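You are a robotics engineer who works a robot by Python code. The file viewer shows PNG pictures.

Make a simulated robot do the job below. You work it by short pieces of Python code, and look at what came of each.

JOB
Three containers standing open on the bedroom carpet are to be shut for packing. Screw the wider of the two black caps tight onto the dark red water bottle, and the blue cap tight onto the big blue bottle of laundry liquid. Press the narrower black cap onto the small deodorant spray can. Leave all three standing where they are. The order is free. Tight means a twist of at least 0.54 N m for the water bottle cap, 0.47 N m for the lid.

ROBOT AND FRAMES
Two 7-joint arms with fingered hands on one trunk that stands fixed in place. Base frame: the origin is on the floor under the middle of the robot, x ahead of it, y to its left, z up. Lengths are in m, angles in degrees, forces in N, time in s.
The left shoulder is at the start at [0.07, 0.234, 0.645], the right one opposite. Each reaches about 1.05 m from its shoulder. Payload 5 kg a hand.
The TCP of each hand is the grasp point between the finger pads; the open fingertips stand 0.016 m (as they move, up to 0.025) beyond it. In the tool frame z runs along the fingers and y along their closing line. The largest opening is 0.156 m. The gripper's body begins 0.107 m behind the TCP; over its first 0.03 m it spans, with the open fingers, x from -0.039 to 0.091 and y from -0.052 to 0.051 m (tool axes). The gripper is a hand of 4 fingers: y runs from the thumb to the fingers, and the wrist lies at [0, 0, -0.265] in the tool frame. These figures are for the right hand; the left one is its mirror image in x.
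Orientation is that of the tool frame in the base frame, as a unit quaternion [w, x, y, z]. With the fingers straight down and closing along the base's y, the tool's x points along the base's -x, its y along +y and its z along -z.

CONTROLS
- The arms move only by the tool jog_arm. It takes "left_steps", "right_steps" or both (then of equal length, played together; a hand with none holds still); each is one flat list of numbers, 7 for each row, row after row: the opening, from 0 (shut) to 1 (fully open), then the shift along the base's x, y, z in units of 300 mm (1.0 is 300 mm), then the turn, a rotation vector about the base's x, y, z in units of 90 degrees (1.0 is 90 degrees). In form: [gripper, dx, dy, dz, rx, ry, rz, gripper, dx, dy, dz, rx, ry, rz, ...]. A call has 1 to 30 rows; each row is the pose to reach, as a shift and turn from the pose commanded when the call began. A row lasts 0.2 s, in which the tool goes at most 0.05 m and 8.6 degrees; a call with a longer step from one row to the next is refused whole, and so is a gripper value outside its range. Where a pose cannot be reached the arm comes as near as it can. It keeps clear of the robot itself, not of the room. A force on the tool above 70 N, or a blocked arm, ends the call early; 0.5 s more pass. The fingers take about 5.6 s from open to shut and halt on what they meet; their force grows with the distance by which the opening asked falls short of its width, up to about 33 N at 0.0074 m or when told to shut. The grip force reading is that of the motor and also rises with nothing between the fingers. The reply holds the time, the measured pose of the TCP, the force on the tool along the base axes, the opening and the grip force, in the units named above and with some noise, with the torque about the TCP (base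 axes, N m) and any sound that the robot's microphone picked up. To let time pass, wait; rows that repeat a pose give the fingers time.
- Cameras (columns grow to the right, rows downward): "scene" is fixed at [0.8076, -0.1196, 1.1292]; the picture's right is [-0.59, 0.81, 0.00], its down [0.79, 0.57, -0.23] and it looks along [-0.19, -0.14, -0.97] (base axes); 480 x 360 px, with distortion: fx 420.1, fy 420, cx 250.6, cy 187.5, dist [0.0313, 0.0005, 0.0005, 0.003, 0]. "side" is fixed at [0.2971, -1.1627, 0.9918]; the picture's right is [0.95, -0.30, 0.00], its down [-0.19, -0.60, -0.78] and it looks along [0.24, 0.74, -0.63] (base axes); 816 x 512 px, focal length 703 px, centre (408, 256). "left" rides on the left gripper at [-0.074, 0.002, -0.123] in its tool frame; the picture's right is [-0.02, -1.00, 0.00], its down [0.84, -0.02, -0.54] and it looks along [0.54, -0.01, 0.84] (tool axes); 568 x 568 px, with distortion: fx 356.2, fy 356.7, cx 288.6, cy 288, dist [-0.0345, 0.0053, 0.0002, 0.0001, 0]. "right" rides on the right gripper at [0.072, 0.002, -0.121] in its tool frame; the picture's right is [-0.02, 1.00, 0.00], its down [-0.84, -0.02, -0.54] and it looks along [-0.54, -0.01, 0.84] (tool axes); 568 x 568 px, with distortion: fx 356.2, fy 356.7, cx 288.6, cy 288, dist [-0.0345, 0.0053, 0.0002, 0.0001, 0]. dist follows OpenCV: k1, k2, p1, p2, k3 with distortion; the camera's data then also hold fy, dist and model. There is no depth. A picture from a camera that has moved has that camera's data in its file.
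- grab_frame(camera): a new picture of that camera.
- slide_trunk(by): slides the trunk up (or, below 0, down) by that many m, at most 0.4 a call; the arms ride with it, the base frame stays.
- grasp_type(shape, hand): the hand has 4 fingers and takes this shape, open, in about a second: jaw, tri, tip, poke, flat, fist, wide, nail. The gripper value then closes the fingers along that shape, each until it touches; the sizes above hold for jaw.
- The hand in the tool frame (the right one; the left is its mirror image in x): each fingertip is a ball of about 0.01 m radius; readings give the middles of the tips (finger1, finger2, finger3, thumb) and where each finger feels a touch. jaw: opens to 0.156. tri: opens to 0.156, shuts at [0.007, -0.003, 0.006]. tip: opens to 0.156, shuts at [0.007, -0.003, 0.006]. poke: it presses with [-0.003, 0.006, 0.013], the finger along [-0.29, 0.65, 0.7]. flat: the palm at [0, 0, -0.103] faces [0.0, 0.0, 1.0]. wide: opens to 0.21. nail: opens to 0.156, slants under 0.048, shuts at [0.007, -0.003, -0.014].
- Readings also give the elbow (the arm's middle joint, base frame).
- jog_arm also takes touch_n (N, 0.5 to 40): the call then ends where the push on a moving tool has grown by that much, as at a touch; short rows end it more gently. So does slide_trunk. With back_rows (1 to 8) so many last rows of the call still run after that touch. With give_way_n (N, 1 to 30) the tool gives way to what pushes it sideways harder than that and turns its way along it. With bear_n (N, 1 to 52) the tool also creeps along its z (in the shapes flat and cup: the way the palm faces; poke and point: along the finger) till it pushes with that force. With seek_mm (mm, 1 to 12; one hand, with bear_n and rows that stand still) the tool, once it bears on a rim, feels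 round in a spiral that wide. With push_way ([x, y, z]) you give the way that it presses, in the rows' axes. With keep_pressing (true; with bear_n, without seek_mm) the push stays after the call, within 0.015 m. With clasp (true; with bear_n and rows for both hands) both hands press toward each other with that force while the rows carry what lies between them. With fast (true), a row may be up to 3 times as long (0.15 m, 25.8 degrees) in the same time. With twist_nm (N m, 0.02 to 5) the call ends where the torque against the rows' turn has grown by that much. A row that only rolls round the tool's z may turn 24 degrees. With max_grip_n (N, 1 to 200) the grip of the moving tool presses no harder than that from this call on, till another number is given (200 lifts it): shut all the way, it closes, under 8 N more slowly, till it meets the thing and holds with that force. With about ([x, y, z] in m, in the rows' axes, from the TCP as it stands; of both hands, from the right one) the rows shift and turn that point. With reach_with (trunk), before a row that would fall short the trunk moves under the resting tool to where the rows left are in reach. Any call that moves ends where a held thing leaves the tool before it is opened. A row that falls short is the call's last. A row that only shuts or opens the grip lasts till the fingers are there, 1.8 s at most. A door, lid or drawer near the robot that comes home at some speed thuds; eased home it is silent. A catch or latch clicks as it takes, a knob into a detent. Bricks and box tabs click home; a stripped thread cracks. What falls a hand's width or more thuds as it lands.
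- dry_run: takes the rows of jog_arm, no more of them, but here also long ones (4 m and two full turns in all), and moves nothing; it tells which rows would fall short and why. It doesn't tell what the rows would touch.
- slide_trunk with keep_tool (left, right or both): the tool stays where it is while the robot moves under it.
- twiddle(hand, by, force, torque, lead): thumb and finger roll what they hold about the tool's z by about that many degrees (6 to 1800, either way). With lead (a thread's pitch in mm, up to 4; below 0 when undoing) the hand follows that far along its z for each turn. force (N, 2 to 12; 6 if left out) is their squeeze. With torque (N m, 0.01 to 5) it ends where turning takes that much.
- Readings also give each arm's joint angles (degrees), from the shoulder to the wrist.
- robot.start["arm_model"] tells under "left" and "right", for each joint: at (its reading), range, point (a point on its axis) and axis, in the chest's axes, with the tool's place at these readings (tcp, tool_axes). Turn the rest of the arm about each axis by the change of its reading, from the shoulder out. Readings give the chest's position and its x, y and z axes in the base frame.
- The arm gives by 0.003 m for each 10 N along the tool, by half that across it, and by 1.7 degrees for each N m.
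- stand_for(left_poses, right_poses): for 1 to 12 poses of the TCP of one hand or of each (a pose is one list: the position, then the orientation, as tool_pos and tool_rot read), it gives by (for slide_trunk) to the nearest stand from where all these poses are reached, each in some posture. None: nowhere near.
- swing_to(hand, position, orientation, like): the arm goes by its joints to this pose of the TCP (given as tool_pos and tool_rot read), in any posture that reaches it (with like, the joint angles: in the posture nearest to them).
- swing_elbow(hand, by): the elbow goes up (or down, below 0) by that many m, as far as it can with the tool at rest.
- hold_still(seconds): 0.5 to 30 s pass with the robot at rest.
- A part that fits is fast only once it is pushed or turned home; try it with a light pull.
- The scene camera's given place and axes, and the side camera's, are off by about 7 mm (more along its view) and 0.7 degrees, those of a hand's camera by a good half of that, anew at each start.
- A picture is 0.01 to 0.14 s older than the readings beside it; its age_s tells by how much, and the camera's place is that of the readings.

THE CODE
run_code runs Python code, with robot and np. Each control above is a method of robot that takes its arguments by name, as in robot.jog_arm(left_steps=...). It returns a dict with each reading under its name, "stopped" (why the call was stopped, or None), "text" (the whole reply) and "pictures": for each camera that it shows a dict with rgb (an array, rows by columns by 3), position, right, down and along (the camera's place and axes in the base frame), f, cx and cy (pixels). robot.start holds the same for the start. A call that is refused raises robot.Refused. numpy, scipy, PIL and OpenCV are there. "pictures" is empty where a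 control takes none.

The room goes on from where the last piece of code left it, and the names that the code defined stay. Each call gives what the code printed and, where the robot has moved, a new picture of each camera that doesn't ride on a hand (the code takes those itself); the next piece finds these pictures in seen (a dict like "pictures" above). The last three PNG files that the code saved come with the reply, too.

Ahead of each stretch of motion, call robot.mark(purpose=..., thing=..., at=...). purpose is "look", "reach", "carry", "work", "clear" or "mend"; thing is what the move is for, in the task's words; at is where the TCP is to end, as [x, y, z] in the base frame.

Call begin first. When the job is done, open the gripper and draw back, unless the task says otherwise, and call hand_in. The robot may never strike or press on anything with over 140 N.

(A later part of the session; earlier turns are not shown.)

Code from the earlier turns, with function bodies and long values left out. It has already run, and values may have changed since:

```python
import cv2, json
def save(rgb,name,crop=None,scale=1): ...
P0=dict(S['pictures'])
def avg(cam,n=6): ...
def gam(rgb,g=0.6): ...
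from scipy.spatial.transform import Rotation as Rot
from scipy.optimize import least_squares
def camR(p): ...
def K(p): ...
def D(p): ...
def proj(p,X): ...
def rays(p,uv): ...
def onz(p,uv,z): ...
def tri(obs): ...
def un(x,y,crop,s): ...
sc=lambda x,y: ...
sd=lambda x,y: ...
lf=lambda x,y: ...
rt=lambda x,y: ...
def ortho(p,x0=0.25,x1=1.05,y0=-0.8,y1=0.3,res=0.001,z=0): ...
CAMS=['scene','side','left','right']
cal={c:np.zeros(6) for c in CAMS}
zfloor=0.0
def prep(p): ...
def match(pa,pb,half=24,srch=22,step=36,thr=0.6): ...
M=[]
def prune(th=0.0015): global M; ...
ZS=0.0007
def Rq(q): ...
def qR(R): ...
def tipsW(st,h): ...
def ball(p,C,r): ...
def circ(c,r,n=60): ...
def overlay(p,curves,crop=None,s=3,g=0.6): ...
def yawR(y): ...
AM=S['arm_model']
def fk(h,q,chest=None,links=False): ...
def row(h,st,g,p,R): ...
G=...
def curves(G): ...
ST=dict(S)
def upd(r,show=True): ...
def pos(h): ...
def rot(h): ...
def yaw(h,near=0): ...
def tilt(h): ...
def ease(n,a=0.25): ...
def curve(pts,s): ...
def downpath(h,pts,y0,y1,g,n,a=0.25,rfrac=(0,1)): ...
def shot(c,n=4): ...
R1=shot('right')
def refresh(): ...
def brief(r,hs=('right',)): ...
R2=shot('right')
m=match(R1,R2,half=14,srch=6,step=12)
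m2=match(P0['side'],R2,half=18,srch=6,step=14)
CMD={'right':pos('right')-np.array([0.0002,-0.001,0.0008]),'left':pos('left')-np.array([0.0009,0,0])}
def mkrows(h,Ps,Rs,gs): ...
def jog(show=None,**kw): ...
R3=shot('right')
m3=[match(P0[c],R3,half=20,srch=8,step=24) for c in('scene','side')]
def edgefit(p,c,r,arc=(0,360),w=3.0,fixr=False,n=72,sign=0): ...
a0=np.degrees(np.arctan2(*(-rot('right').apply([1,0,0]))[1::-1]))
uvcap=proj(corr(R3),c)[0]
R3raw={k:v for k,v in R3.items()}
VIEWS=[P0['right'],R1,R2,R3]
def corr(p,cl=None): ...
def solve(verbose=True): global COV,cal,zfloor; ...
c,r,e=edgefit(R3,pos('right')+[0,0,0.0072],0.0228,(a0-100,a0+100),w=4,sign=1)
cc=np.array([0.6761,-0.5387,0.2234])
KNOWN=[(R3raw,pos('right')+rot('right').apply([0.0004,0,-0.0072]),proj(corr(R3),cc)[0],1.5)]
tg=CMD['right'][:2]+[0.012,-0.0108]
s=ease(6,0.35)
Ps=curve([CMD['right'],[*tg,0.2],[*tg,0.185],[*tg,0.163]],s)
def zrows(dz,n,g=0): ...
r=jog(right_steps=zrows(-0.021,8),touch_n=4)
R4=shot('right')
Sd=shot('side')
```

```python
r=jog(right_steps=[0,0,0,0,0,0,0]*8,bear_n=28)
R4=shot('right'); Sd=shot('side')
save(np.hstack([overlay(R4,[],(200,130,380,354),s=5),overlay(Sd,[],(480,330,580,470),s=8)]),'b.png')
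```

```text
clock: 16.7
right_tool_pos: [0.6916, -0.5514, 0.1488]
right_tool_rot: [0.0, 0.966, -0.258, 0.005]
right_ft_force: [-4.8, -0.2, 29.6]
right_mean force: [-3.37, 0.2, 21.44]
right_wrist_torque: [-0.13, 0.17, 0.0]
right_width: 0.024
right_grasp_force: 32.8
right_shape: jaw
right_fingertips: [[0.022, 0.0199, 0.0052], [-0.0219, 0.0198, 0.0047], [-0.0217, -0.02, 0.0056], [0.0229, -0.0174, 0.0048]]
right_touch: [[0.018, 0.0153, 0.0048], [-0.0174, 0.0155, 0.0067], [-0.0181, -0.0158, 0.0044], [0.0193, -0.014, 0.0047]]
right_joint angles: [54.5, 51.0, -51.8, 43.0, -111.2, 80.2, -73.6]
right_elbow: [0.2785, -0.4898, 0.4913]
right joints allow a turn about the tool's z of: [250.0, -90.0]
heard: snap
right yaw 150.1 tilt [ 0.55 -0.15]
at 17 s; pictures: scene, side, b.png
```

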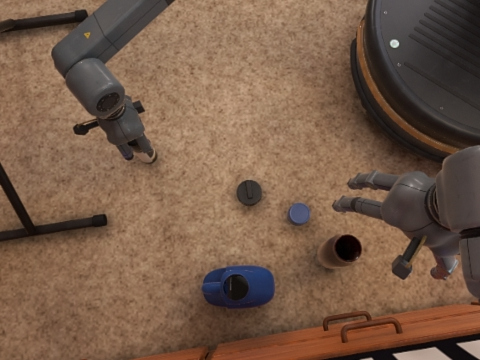

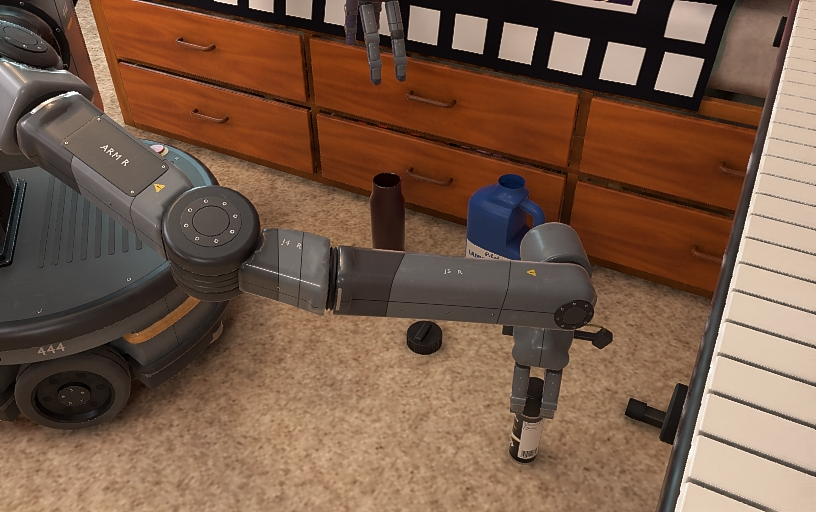

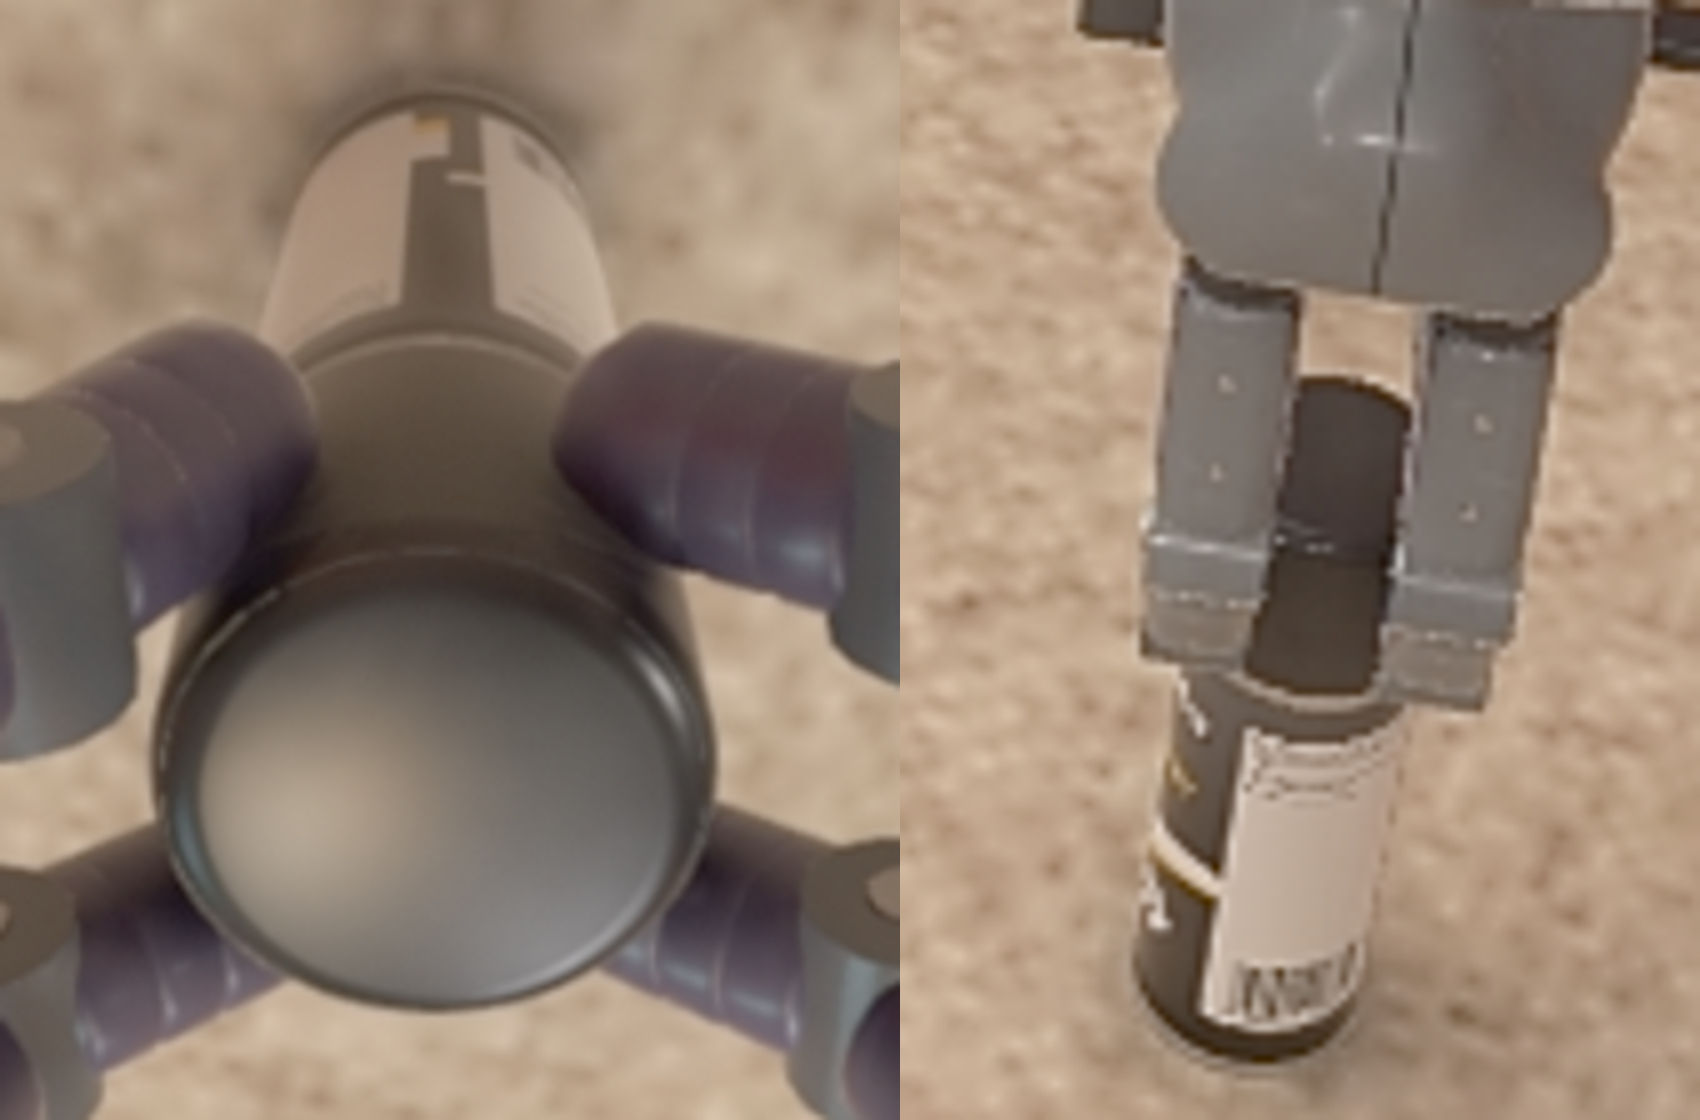

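```python
r=jog(right_steps=zrows(0.0135,4))
R5=shot('right'); Sd=shot('side')
save(np.hstack([overlay(R5,[],(200,130,380,354),s=5),overlay(Sd,[],(480,330,580,470),s=8)]),'b.png')
```

```text
clock: 17.7
right_tool_pos: [0.6899, -0.5506, 0.1505]
right_tool_rot: [0.0, 0.966, -0.258, 0.004]
right_ft_force: [1.3, -1.5, 5.4]
right_wrist_torque: [-0.08, -0.08, 0.02]
right_width: 0.0239
right_grasp_force: 33.1
right_shape: jaw
right_fingertips: [[0.0219, 0.02, 0.0054], [-0.0219, 0.0198, 0.0047], [-0.0217, -0.0201, 0.0052], [0.0243, -0.0184, 0.0046]]
right_touch: [[0.0176, 0.0145, 0.0052], [-0.0182, 0.0147, 0.0051], [-0.0184, -0.015, 0.0045], [0.0188, -0.0129, 0.0046]]
right_joint angles: [54.3, 51.8, -51.9, 44.5, -110.9, 80.4, -73.0]
right_elbow: [0.276, -0.4953, 0.494]
right joints allow a turn about the tool's z of: [250.0, -100.0]
right yaw 150.1 tilt [ 0.44 -0.12]
right read-cmd [-0.0017  0.0008 -0.0118]
at 18 s; pictures: scene, side, b.png
```

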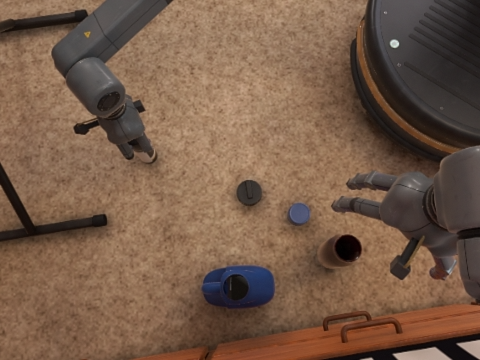

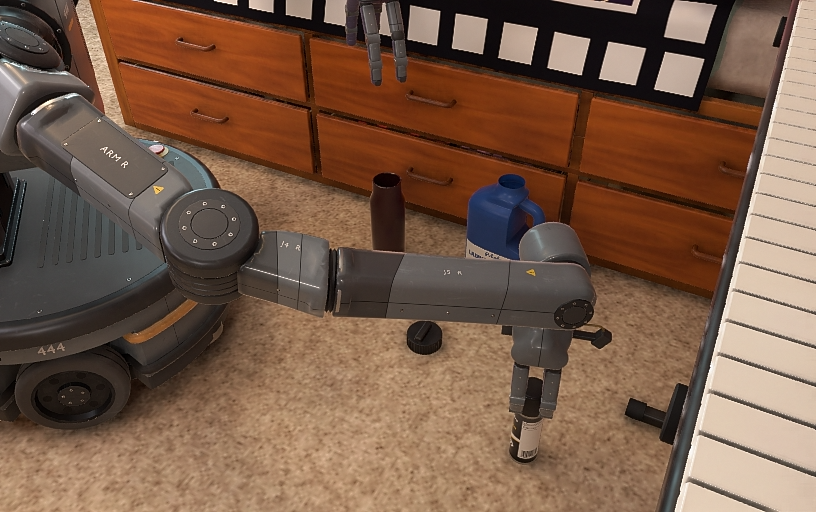

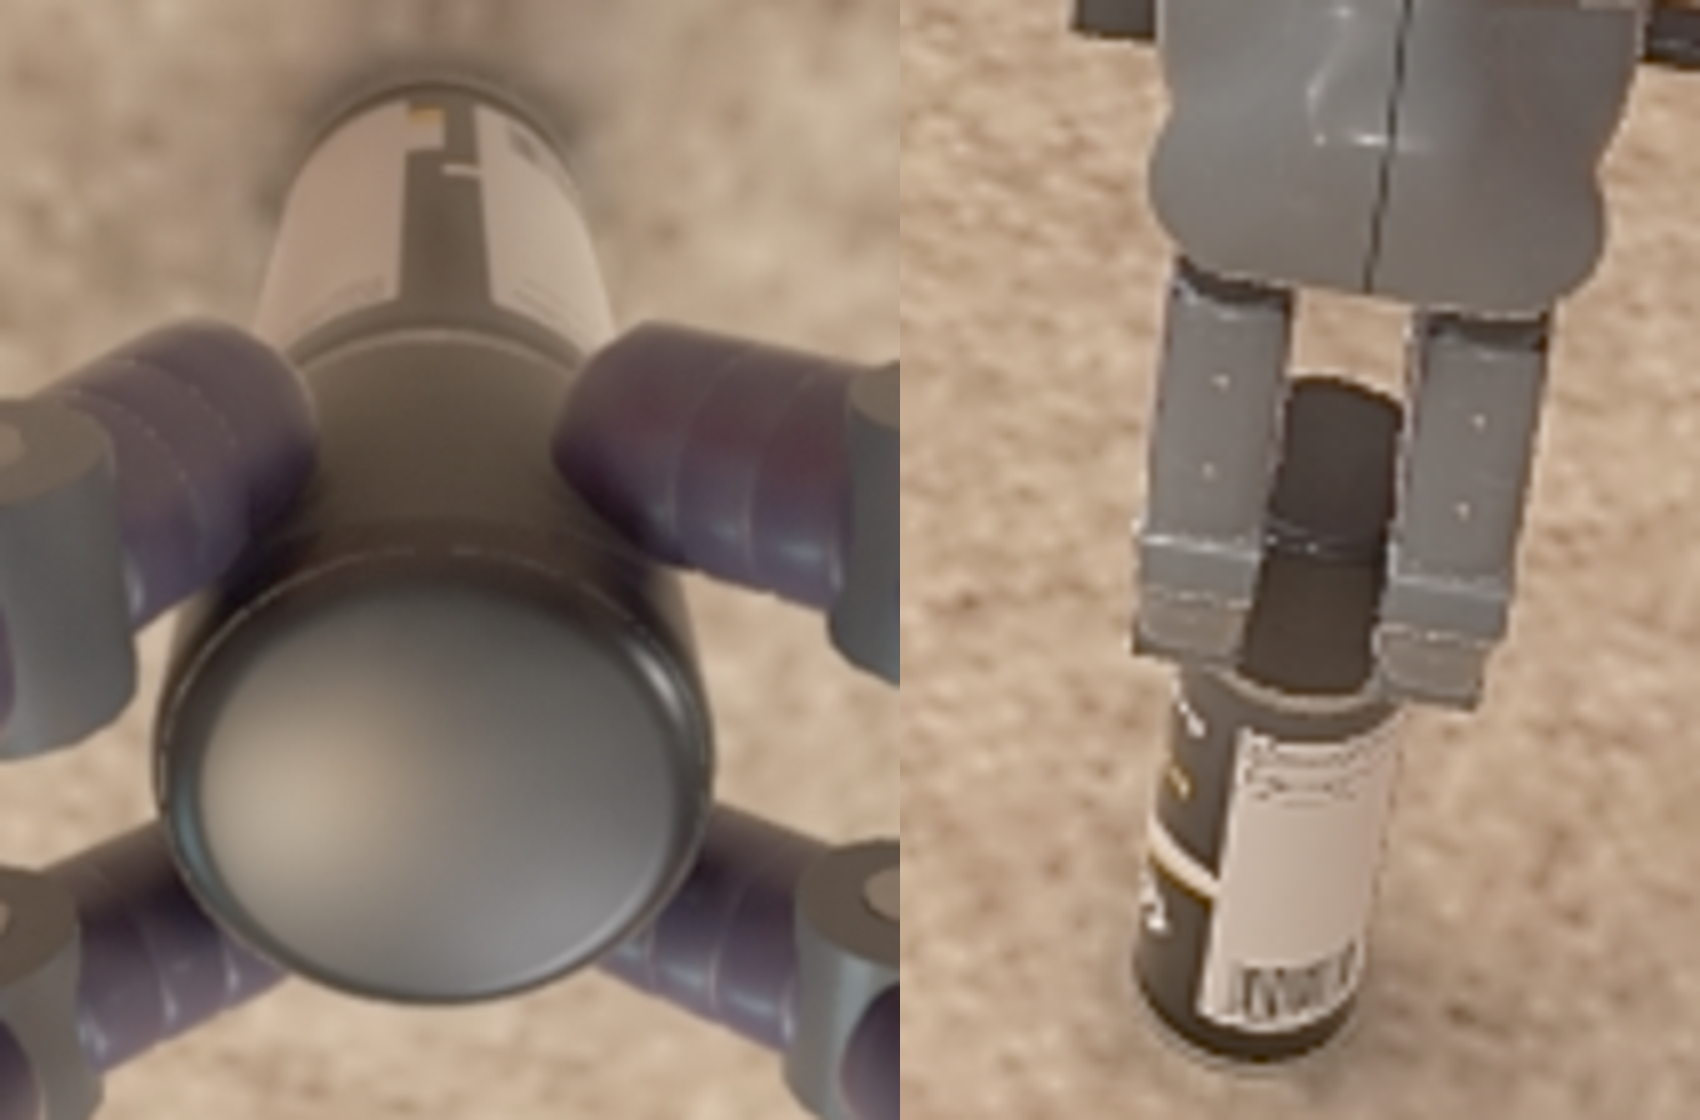

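```python
r=jog(right_steps=zrows(0.007,2))
R5=shot('right'); Sd=shot('side')
save(np.hstack([overlay(R5,[],(200,130,380,354),s=5),overlay(Sd,[],(480,330,580,470),s=8)]),'b.png')
```

```text
clock: 18.6
right_tool_pos: [0.6877, -0.5517, 0.155]
right_tool_rot: [0.0, 0.966, -0.257, 0.001]
right_ft_force: [-0.8, 1.6, -1.9]
right_wrist_torque: [0.01, -0.01, 0.03]
right_width: 0.0236
right_grasp_force: 23.2
right_shape: jaw
right_fingertips: [[0.0219, 0.02, 0.0054], [-0.0219, 0.0198, 0.0047], [-0.0217, -0.0201, 0.0052], [0.0231, -0.0188, 0.0046]]
right_touch: [[0.0172, 0.0145, 0.005], [-0.0182, 0.0144, 0.0052], [-0.0175, -0.0154, 0.0047], [0.019, -0.0154, 0.0061]]
right_joint angles: [54.5, 52.1, -51.9, 44.8, -110.8, 81.0, -72.9]
right_elbow: [0.2727, -0.4948, 0.496]
right joints allow a turn about the tool's z of: [250.0, -100.0]
right yaw 150.2 tilt [ 0.11 -0.03]
right read-cmd [-0.0039 -0.0003 -0.0143]
at 19 s; pictures: scene, side, b.png
```

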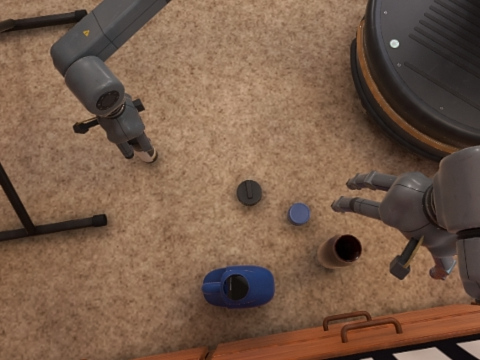

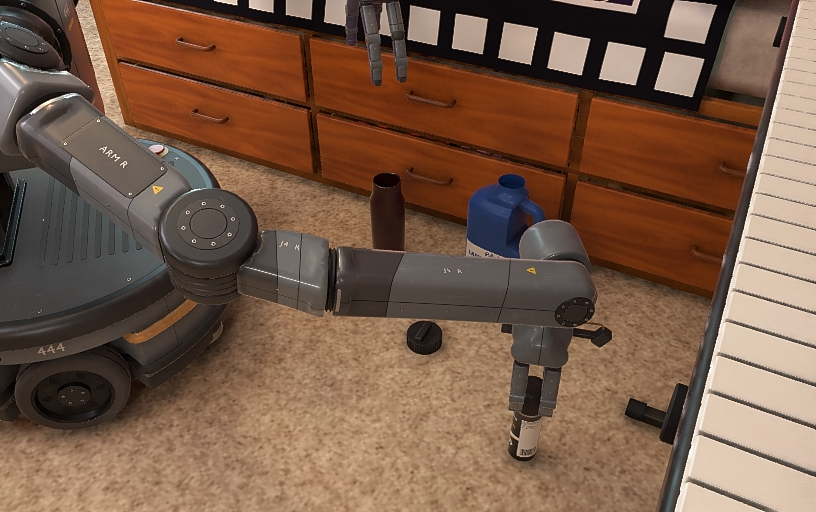

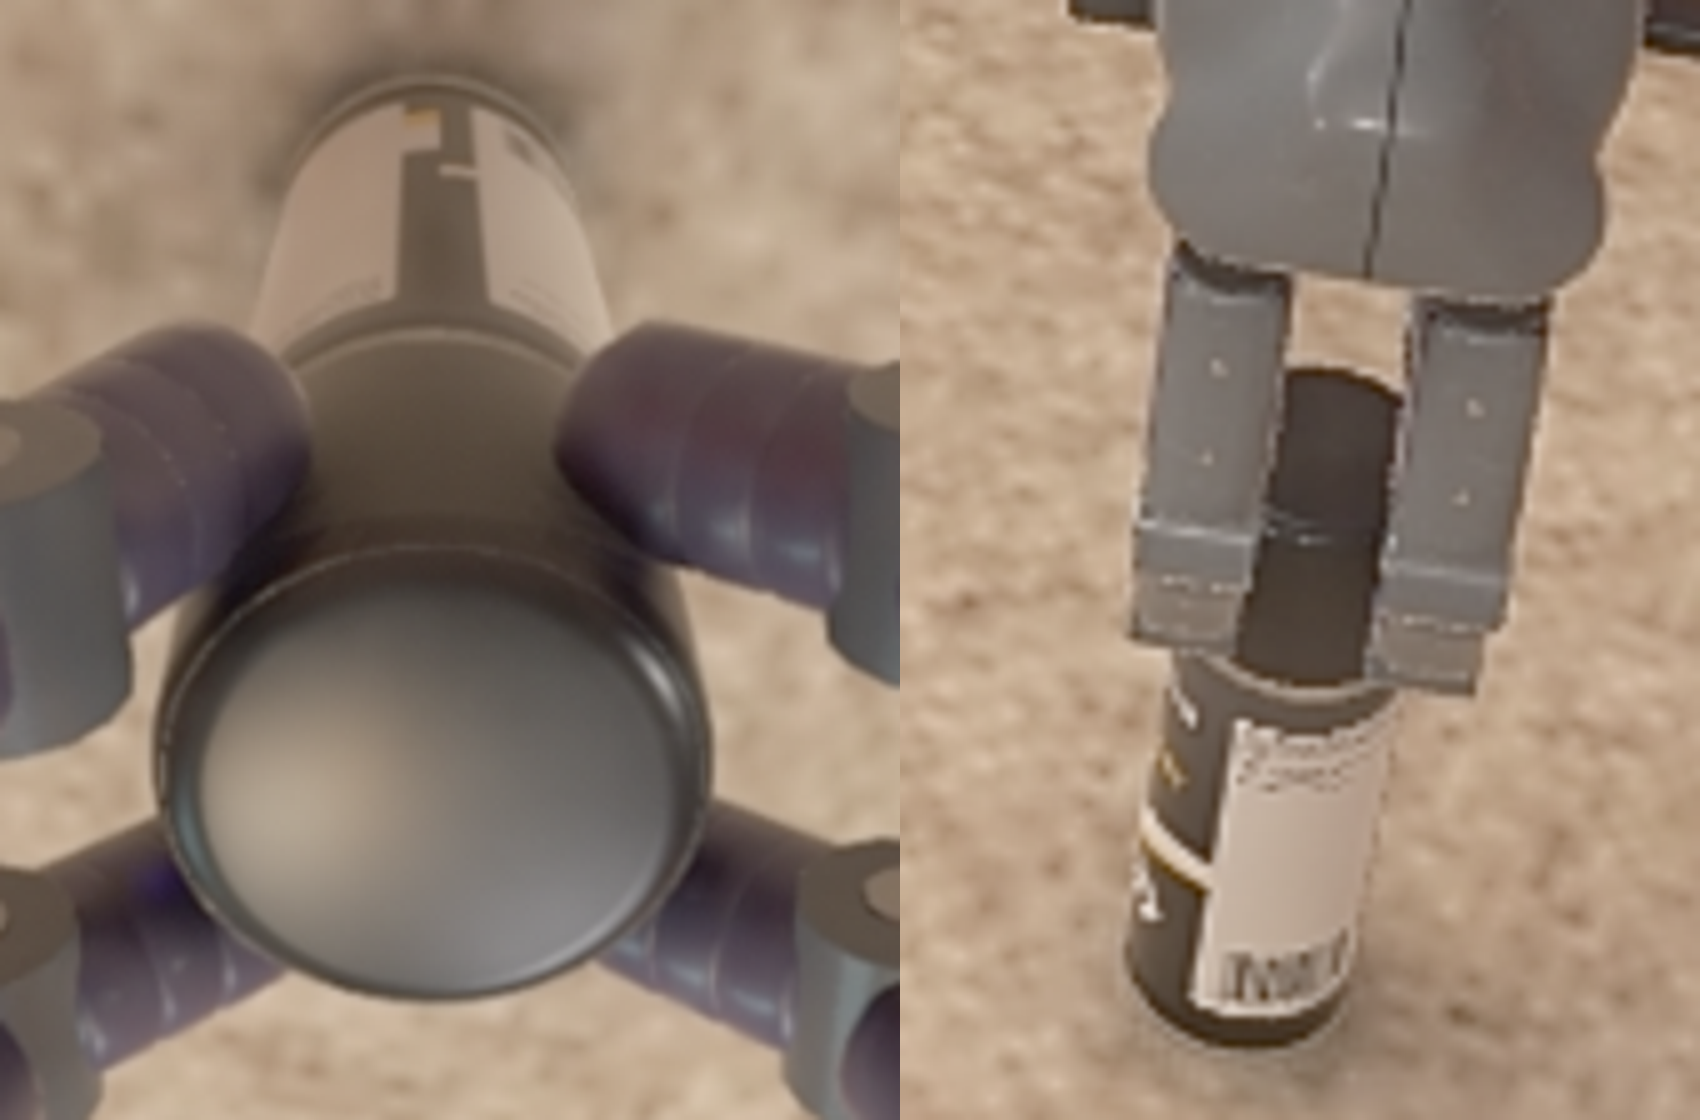

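```python
robot.mark(purpose='clear',thing='deodorant spray can',at=[0.689,-0.551,0.2])
r=jog(right_steps=zrows(-0.0042,2))
CMD['right']=np.array([0.6893,-0.5510,0.1508])
r=jog(right_steps=[0.42,0,0,0,0,0,0])
WID=np.array(G['wide'][0])
robot.mark(purpose='reach',thing='wider black cap',at=[*WID,0.02])
rows=downpath('right',[[0.689,-0.551,0.235],[0.63,-0.36,0.22],[*WID,0.14],[*WID,0.085]],150,228,0.56,17,rfrac=(0.08,1))
print(robot.dry_run(right_steps=rows)['text'])
r=jog(right_steps=rows)
R6=shot('right'); save(overlay(R6,curves(G),s=2),'a.png')
Sd=shot('side'); save(overlay(Sd,[],(480,350,580,470),s=8),'b.png')
```

```text
clock: 19.2
right_tool_pos: [0.6885, -0.5506, 0.1515]
right_tool_rot: [-0.001, 0.966, -0.257, 0.002]
right_ft_force: [0.3, -0.4, -0.2]
right_wrist_torque: [0.02, 0.03, -0.02]
right_width: 0.0236
right_grasp_force: 23.2
right_shape: jaw
right_fingertips: [[0.0219, 0.02, 0.0054], [-0.0219, 0.0198, 0.0047], [-0.0217, -0.0201, 0.0052], [0.0231, -0.0188, 0.0046]]
right_touch: [[0.019, 0.0147, 0.0055], [-0.0177, 0.0146, 0.0047], [-0.0175, -0.0163, 0.0047], [0.0187, -0.0156, 0.0056]]
right_joint angles: [54.4, 51.8, -51.9, 44.3, -110.8, 80.7, -73.1]
right_elbow: [0.2769, -0.4937, 0.4964]
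right joints allow a turn about the tool's z of: [250.0, -100.0]
right yaw 150.2 tilt [0.25 0.05]
right read-cmd [-0.0031  0.0008 -0.0136]
clock: 20.6
right_tool_pos: [0.6886, -0.5511, 0.1507]
right_tool_rot: [0.0, 0.966, -0.257, 0.001]
right_ft_force: [-1.0, -0.1, -0.1]
right_mean force: [0.11, 0.0, 0.14]
right_wrist_torque: [0.0, 0.01, -0.01]
right_width: 0.0658
right_grasp_force: 0.1
right_shape: jaw
right_fingertips: [[0.0217, 0.0423, 0.0063], [-0.0225, 0.042, 0.0059], [-0.022, -0.0422, 0.0062], [0.0221, -0.0421, 0.0055]]
right_joint angles: [54.4, 51.8, -52.0, 44.3, -110.8, 80.6, -73.2]
right_elbow: [0.2769, -0.4937, 0.4964]
right joints allow a turn about the tool's z of: [250.0, -100.0]
right yaw 150.2 tilt [ 0.11 -0.03]
right read-cmd [-0.0007 -0.0001 -0.0001]
right 17 rows; max step 0.0327 6.6
every row is in reach
right fingertips at the last pose, as now bent (base frame): [[0.66, -0.274, 0.079], [0.63, -0.306, 0.079], [0.568, -0.25, 0.079], [0.598, -0.217, 0.079]]
clock: 24.5
right_tool_pos: [0.6142, -0.2609, 0.0845]
right_tool_rot: [0.0, 0.914, 0.406, -0.001]
right_ft_force: [0.1, -0.1, -0.3]
right_wrist_torque: [0.03, 0.03, -0.02]
right_width: 0.0857
right_grasp_force: 0.1
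right_shape: jaw
right_fingertips: [[0.0216, 0.0527, 0.0061], [-0.0222, 0.0528, 0.006], [-0.0219, -0.0532, 0.0058], [0.0224, -0.0531, 0.0063]]
right_joint angles: [47.5, 48.8, -64.3, 78.8, -114.9, 77.2, -111.3]
right_elbow: [0.2679, -0.478, 0.457]
right joints allow a turn about the tool's z of: [310.0, -60.0]
right yaw 227.9 tilt [-0.1  -0.05]
right read-cmd [ 0.0003  0.0007 -0.0005]
at 24 s; pictures: scene, side, a.png, b.png
```

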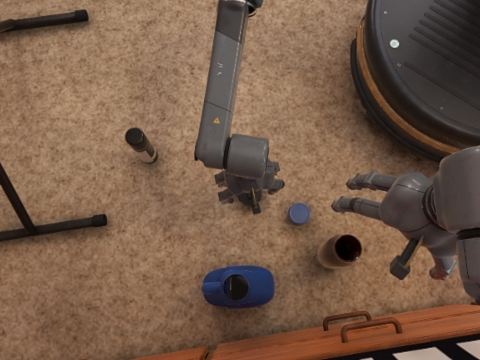

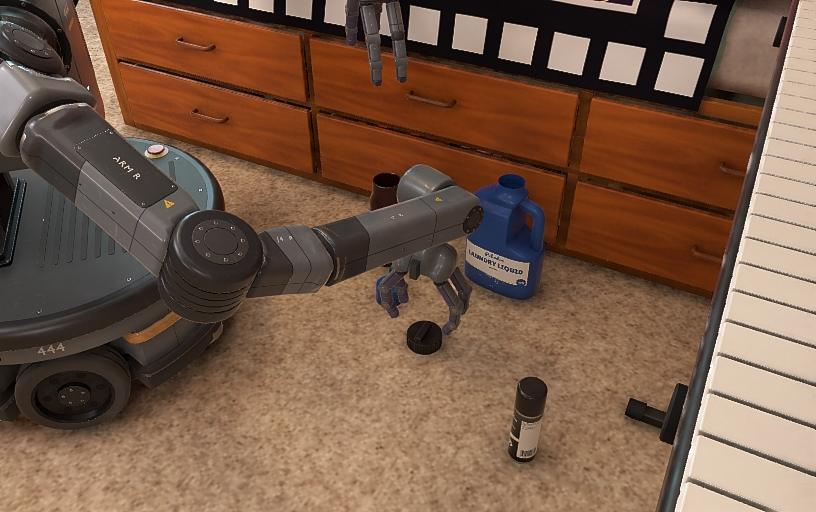

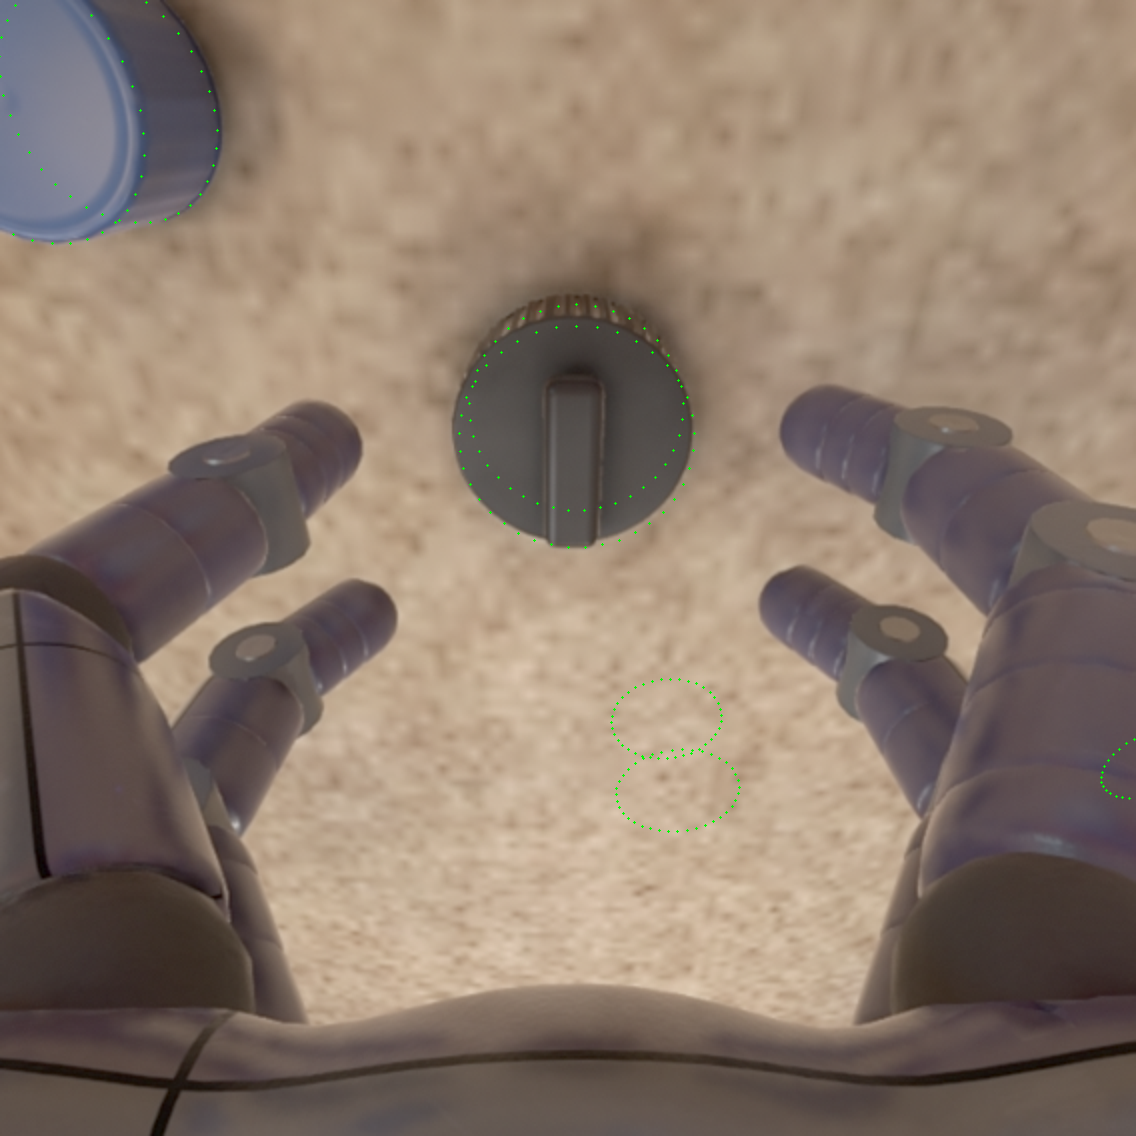

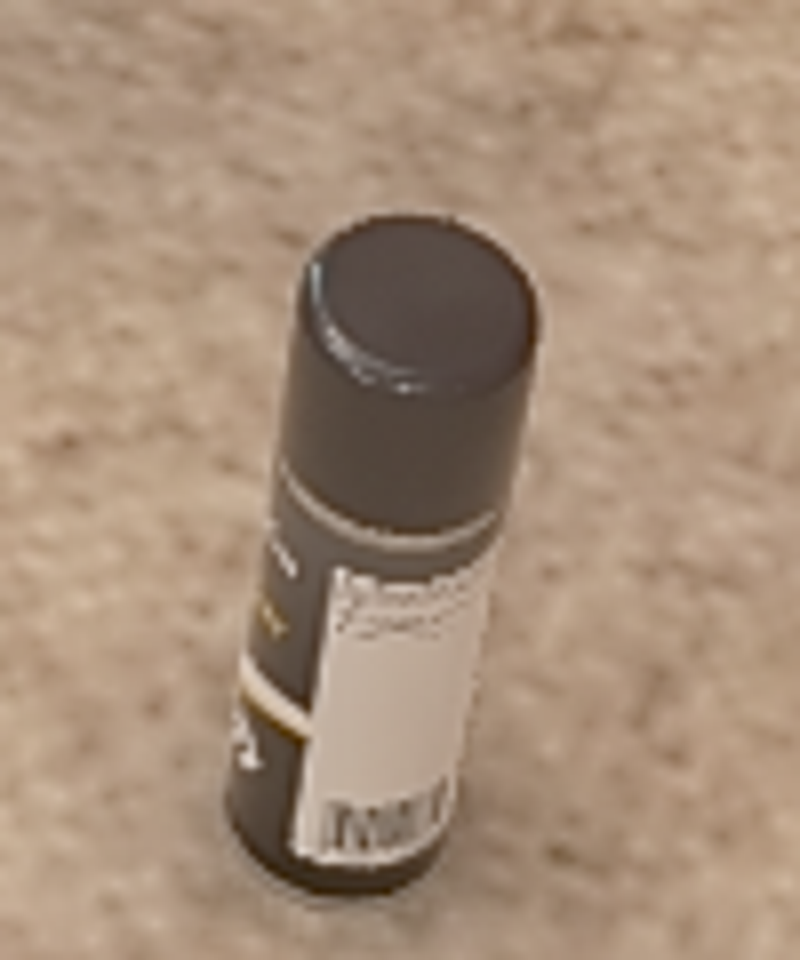

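```python
def addview(v,refs=None,**kw):
    v['dv']=np.zeros(6); VIEWS.append(v)
    for p in (refs or [P0['side'],P0['right']]):
        x=match(p,v,**{**dict(half=18,srch=8,step=20),**kw})
        if x: M.append(x)
    prune(0.006); solve(False); prune(0.001); solve()
KNOWN=[(KNOWN[0][0],KNOWN[0][1],KNOWN[0][2],2.5)]
addview(R6); W=refresh()
print('wide',edgefit(R6,[*G['wide'][0],0.0247],0.033))
print('red',edgefit(P0['left'],[*G['red'][0],0.2035],0.0285,arc=(100,260),w=2),edgefit(P0['scene'],[*G['red'][0],0.2035],0.0285,w=1.5))
# bed
s_=corr(P0['side']); c_=corr(P0['scene']); l_=corr(P0['left']); r_=corr(P0['right'])
for nm,p,uv in [('side',s_,[[125,125],[445,222],[712,298],[300,183]]),('right',r_,[[265,457],[455,338]]),('left',l_,[[180,42],[90,160]])]:
    X=onz(p,uv,0); print(nm,X.round(3).tolist(),X[:,:2].sum(1))
print(onz(c_,[[250,359],[479,328]],0.405)[:,:2].sum(1))
save(overlay(Sd,[],(100,0,816,330),s=2.2),'a.png')
```

```text
side right 140 med shift [0.0008 0.0031] ncc 0.98
right right 90 med shift [0.0006 0.0031] ncc 0.97
scene [-0.57  0.06  0.13] [ 2.3  0.9 10.4] +- [0.04 0.05 0.12] [1.2 1.  2.3]
side [-0.2  -0.07  0.13] [-0.3 -1.7  6.1] +- [0.02 0.09 0.08] [1.8 0.8 2.6]
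left [ 0.1  -0.16 -0.31] [ 3.1  4.4 -2.2] +- [0.05 0.08 0.1 ] [1.1 1.1 1.4]
right [0.01 0.18 0.44] [  0.2   0.9 -10.4] +- [0.05 0.08 0.11] [0.5 0.5 0.9]
 view [-0.04  0.01 -0.13] [ 0.3 -0.3 -0.4]
 view [0.07 0.02 0.12] [-0.4  0.5  0.8]
 view [ 0.02 -0.06 -0.  ] [0.8 0.8 0.4]
 view [-0.11 -0.07  0.09] [-0.1 -0.3 -0. ]
 view [ 0.02  0.12 -0.02] [ 0.  -0.3  0.8]
zf -0.0009427204218531454 0.0006448333457033849
[0.08, 0.21, 0.12, 0.14, 0.12, 0.44, 0.36, 0.28, 0.36, 0.41, 0.13, 0.14, 0.22, 0.29, 1.51, 0.76, 0.83, 0.32, 0.51, 0.79, 1.31, 1.01, 1.27, 1.35, 0.63]
blue [ 0.586  -0.1203  0.0371] [array([-0.,  0.]), array([-0., -0.])]
wide [ 0.6141 -0.261   0.025 ] [array([ 0., -0.]), array([0., 0.])]
narrow [ 0.5505 -0.3803  0.0383] [array([-0.1,  0. ]), array([-0.2, -0. ])]
red [0.6215 0.0074 0.2033] [array([-0.2,  0.1]), array([-0.2, -0.1])]
jug [ 0.8281 -0.1399  0.2503] [array([-0.1,  0.1]), array([-0.1, -0. ])]
noz [ 0.6882 -0.5488  0.1513] [array([-0.2,  0.1]), array([-0.4, -0. ])]
wide (array([ 0.6144, -0.2605,  0.0247]), np.float64(0.033702619348623675), np.float64(0.00010158850521258325))
red (array([0.6219, 0.0075, 0.2035]), np.float64(0.0293397928998023), np.float64(0.0002600530163924513)) (array([0.6215, 0.008 , 0.2035]), np.float64(0.028958838123292106), np.float64(0.0005214734479443289))
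side [[0.069, 0.817, 0.0], [0.786, 0.091, 0.0], [1.221, -0.327, 0.0], [0.492, 0.362, 0.0]] [0.8851 0.8771 0.8943 0.8531]
right [[1.453, -0.55, 0.0], [1.021, -0.106, 0.0]] [0.9027 0.915 ]
left [[0.699, 0.176, 0.0], [0.525, 0.356, 0.0]] [0.8755 0.8806]
[0.8488 0.8639]
at 24 s; pictures: a.png
```

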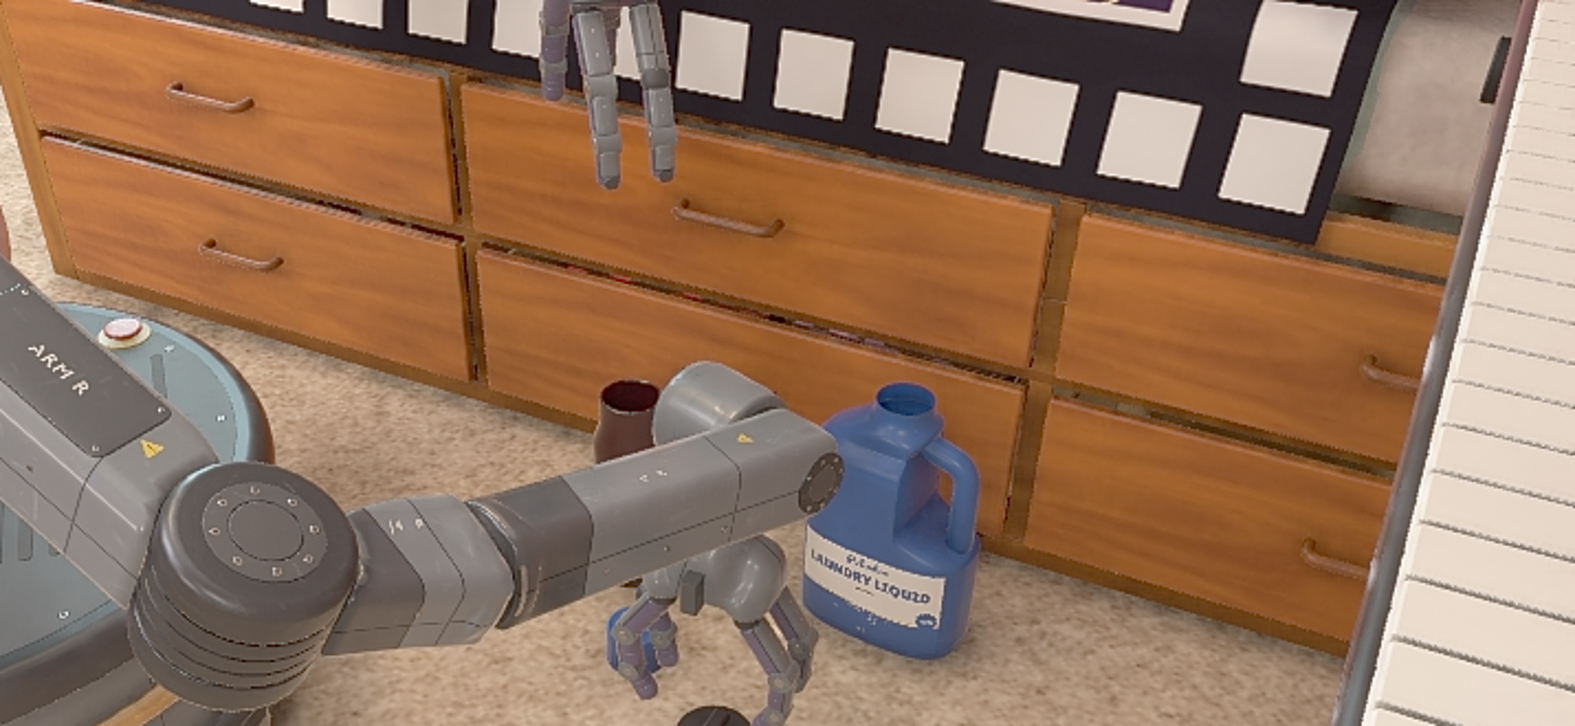

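```python
CH=np.array([0.0003,-0.0004,0.616])
def ikstep(h,q,p,R,it=8):
    q=np.array(q,float); rg=np.array(AM[h]['range'])
    for k in range(it):
        P,RR=fk(h,q,CH); e=np.r_[p-P,(R*RR.inv()).as_rotvec()]
        if np.linalg.norm(e)<1e-5: break
        J=np.zeros((6,7))
        for i in range(7):
            d=q.copy(); d[i]+=0.01; P2,R2_=fk(h,d,CH); J[:,i]=np.r_[P2-P,(R2_*RR.inv()).as_rotvec()]/np.radians(0.01)
        q+=np.degrees(J.T@np.linalg.solve(J@J.T+1e-5*np.eye(6),e)); q=np.clip(q,rg[:,0],rg[:,1])
    return q
def sim(h,q,Ps,Rs,pr=0):
    out=[]
    for i,(p,R) in enumerate(zip(Ps,Rs)):
        q=ikstep(h,q,p,R); P,_,pts=fk(h,q,CH,True); out.append((q,pts))
        if pr and (i%pr==pr-1 or i==len(Ps)-1): print(i,q.round(0),'elb',pts[3].round(3),'bed',((0.85-pts[3][:2].sum())/1.414).round(3),'wr',pts[5].round(3),'err',np.linalg.norm(P-p).round(4))
    return out
s=ease(15); o=sim('right',AM['right']['at'],curve([[0.5764,-0.4634,0.4275],[0.5527,-0.38,0.22],[0.5527,-0.38,0.11]],s),[yawR(80*t) for t in s],15)
s=ease(17); o=sim('right',[54.4,51.8,-52.0,44.3,-110.8,80.6,-73.2],curve([[0.689,-0.551,0.151],[0.689,-0.551,0.235],[0.63,-0.36,0.22],[*WID,0.14],[*WID,0.085]],s),[yawR(150+78*t) for t in s],17)
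def sideR(az,tl,up=True):
    a,t=np.radians([az,tl]); z=np.array([np.cos(a)*np.cos(t),np.sin(a)*np.cos(t),-np.sin(t)]); y=np.array([-np.sin(a),np.cos(a),0])*(1 if up else -1)
    return Rot.from_matrix(np.c_[np.cross(y,z),y,z])
def slerp(R0,R1,s): v=(R1*R0.inv()).as_rotvec(); return [Rot.from_rotvec(v*t)*R0 for t in s]
RED=np.array([0.6217,0.0076])
for az,tl,z,up in [(-35,15,0.06,True),(-45,15,0.06,True),(-20,15,0.06,True),(-35,25,0.07,False)]:
    Rg=sideR(az,tl,up); hd=np.array([np.cos(np.radians(az)),np.sin(np.radians(az)),0]); Pg=np.r_[RED,z]
    s=ease(28); Ps=curve([pos('left'),Pg-0.13*hd+[0,0,0.2],Pg-0.1*hd+[0,0,0.03],Pg],s); Rs=slerp(rot('left'),Rg,s)
    print(az,tl,z,up); sim('left',ST['left_joint angles'],Ps,Rs,4)
    print(robot.dry_run(left_steps=mkrows('left',Ps,Rs,[0.75]*28))['text'])
```

```text
14 [  35.   66.  -53.   90. -110.   75.   29.] elb [ 0.18  -0.546  0.493] bed 0.86 wr [ 0.553 -0.38   0.375] err 0.0
16 [  47.   49.  -63.   79. -115.   78. -111.] elb [ 0.265 -0.48   0.454] bed 0.753 wr [ 0.614 -0.262  0.35 ] err 0.0
-35 15 0.06 True
3 [ 97.  33. -85.  89. -87.  95. -35.] elb [0.382 0.395 0.654] bed 0.052 wr [0.58  0.025 0.715] err 0.0
7 [ 92.  45. -88. 108. -99.  81. -33.] elb [0.341 0.459 0.625] bed 0.035 wr [0.501 0.066 0.635] err 0.0
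11 [  84.   58.  -94.  125. -121.   63.  -28.] elb [0.284 0.513 0.593] bed 0.037 wr [0.418 0.116 0.522] err 0.0
15 [  73.   64. -101.  130. -155.   47.  -17.] elb [0.243 0.535 0.555] bed 0.051 wr [0.359 0.159 0.389] err 0.0
19 [  23.   59.  -64.  120. -164.   32.  -24.] elb [0.164 0.518 0.43 ] bed 0.119 wr [0.339 0.158 0.28 ] err 0.06
23 [   0.   36.  -38.   95. -164.    2.  -75.] elb [0.097 0.423 0.32 ] bed 0.233 wr [0.393 0.161 0.155] err 0.0
27 [   5.   33.  -41.   87. -164.   -5.  -76.] elb [0.122 0.408 0.314] bed 0.226 wr [0.412 0.154 0.129] err 0.0
left 28 rows; max step 0.0235 3.9
every row is in reach
left fingertips at the last pose, as now bent (base frame): [[0.681, 0.074, 0.08], [0.672, 0.08, 0.037], [0.571, -0.064, 0.037], [0.58, -0.07, 0.08]]
-45 15 0.06 True
3 [ 96.  33. -85.  89. -87.  95. -36.] elb [0.381 0.396 0.653] bed 0.051 wr [0.583 0.029 0.715] err 0.0
7 [ 91.  47. -87. 108. -98.  80. -37.] elb [0.335 0.467 0.621] bed 0.034 wr [0.51  0.081 0.635] err 0.0
11 [  82.   61.  -92.  123. -116.   59.  -38.] elb [0.265 0.526 0.589] bed 0.042 wr [0.435 0.143 0.521] err 0.0
15 [  71.   69.  -99.  126. -145.   35.  -33.] elb [0.217 0.549 0.559] bed 0.06 wr [0.384 0.196 0.389] err 0.0
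19 [  23.   61.  -62.  113. -164.   16.  -42.] elb [0.16  0.526 0.441] bed 0.116 wr [0.381 0.211 0.253] err 0.0072
23 [  18.   46.  -58.   91. -164.   -5.  -62.] elb [0.17  0.467 0.371] bed 0.151 wr [0.422 0.197 0.155] err 0.0
27 [  21.   42.  -60.   84. -164.  -12.  -64.] elb [0.188 0.445 0.36 ] bed 0.153 wr [0.441 0.188 0.129] err 0.0
left 28 rows; max step 0.0235 4.1
every row is in reach
left fingertips at the last pose, as now bent (base frame): [[0.692, 0.062, 0.08], [0.684, 0.07, 0.037], [0.559, -0.054, 0.037], [0.567, -0.062, 0.08]]
-20 15 0.06 True
3 [ 97.  32. -86.  89. -87.  95. -34.] elb [0.383 0.391 0.656] bed 0.053 wr [0.578 0.019 0.715] err 0.0
7 [  93.   42.  -89.  108. -100.   83.  -27.] elb [0.353 0.444 0.632] bed 0.038 wr [0.492 0.043 0.635] err 0.0
11 [  87.   50.  -96.  125. -124.   71.  -16.] elb [0.321 0.482 0.601] bed 0.034 wr [0.4   0.072 0.522] err 0.0
15 [  77.   52. -106.  131. -160.   65.   -1.] elb [0.304 0.491 0.554] bed 0.04 wr [0.332 0.097 0.39 ] err 0.0
19 [  96.   13. -146.  121. -164.   73.   50.] elb [0.417 0.295 0.627] bed 0.097 wr [0.294 0.101 0.266] err 0.0771
23 [  93.  -16. -147.  102. -164.   78.   75.] elb [0.404 0.12  0.605] bed 0.231 wr [ 0.304 -0.025  0.215] err 0.1249
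27 [  89.  -17. -147.   96. -164.   79.   76.] elb [0.401 0.113 0.584] bed 0.238 wr [ 0.315 -0.045  0.196] err 0.1311
left 28 rows; max step 0.0235 3.7
left hand would fall short: row 18, 19, 20, 21, 22, 23, 24, 25, 26, 27, 28 (row 18: joint 3, 5 at its end (1 is at the shoulder); short by 0.012 m and 2.0 degrees; the last pose is in reach with the trunk moved by 0.05 m; with reach_with the robot looks for a place from which the rows are in reach)
left fingertips at the last pose, as now bent (base frame): [[0.662, 0.087, 0.08], [0.652, 0.091, 0.037], [0.591, -0.074, 0.037], [0.602, -0.078, 0.08]]
-35 25 0.07 False
3 [ 95.  33. -84.  85. -83.  96. -29.] elb [0.383 0.395 0.646] bed 0.051 wr [0.604 0.039 0.716] err 0.0
7 [ 85.  47. -83.  98. -81.  81. -13.] elb [0.334 0.467 0.596] bed 0.035 wr [0.576 0.121 0.636] err 0.0
11 [ 71.  63. -84. 109. -80.  57.   1.] elb [0.251 0.53  0.557] bed 0.048 wr [0.52  0.204 0.521] err 0.0
15 [ 56.  71. -88. 112. -77.  28.   8.] elb [0.193 0.554 0.534] bed 0.073 wr [0.455 0.251 0.392] err 0.0
19 [ 32.  62. -80. 104. -61.   2.   2.] elb [0.178 0.53  0.458] bed 0.101 wr [0.417 0.235 0.268] err 0.0
23 [ 13.  44. -62.  93. -59.  -8.   4.] elb [0.147 0.459 0.356] bed 0.173 wr [0.419 0.173 0.197] err 0.0
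27 [ 11.  38. -59.  89. -60. -11.   7.] elb [0.143 0.426 0.33 ] bed 0.199 wr [0.425 0.145 0.182] err 0.0
left 28 rows; max step 0.0231 7.2
every row is in reach
left fingertips at the last pose, as now bent (base frame): [[0.568, -0.062, 0.048], [0.583, -0.072, 0.088], [0.684, 0.072, 0.088], [0.669, 0.083, 0.048]]
at 24 s; pictures: scene, side
```

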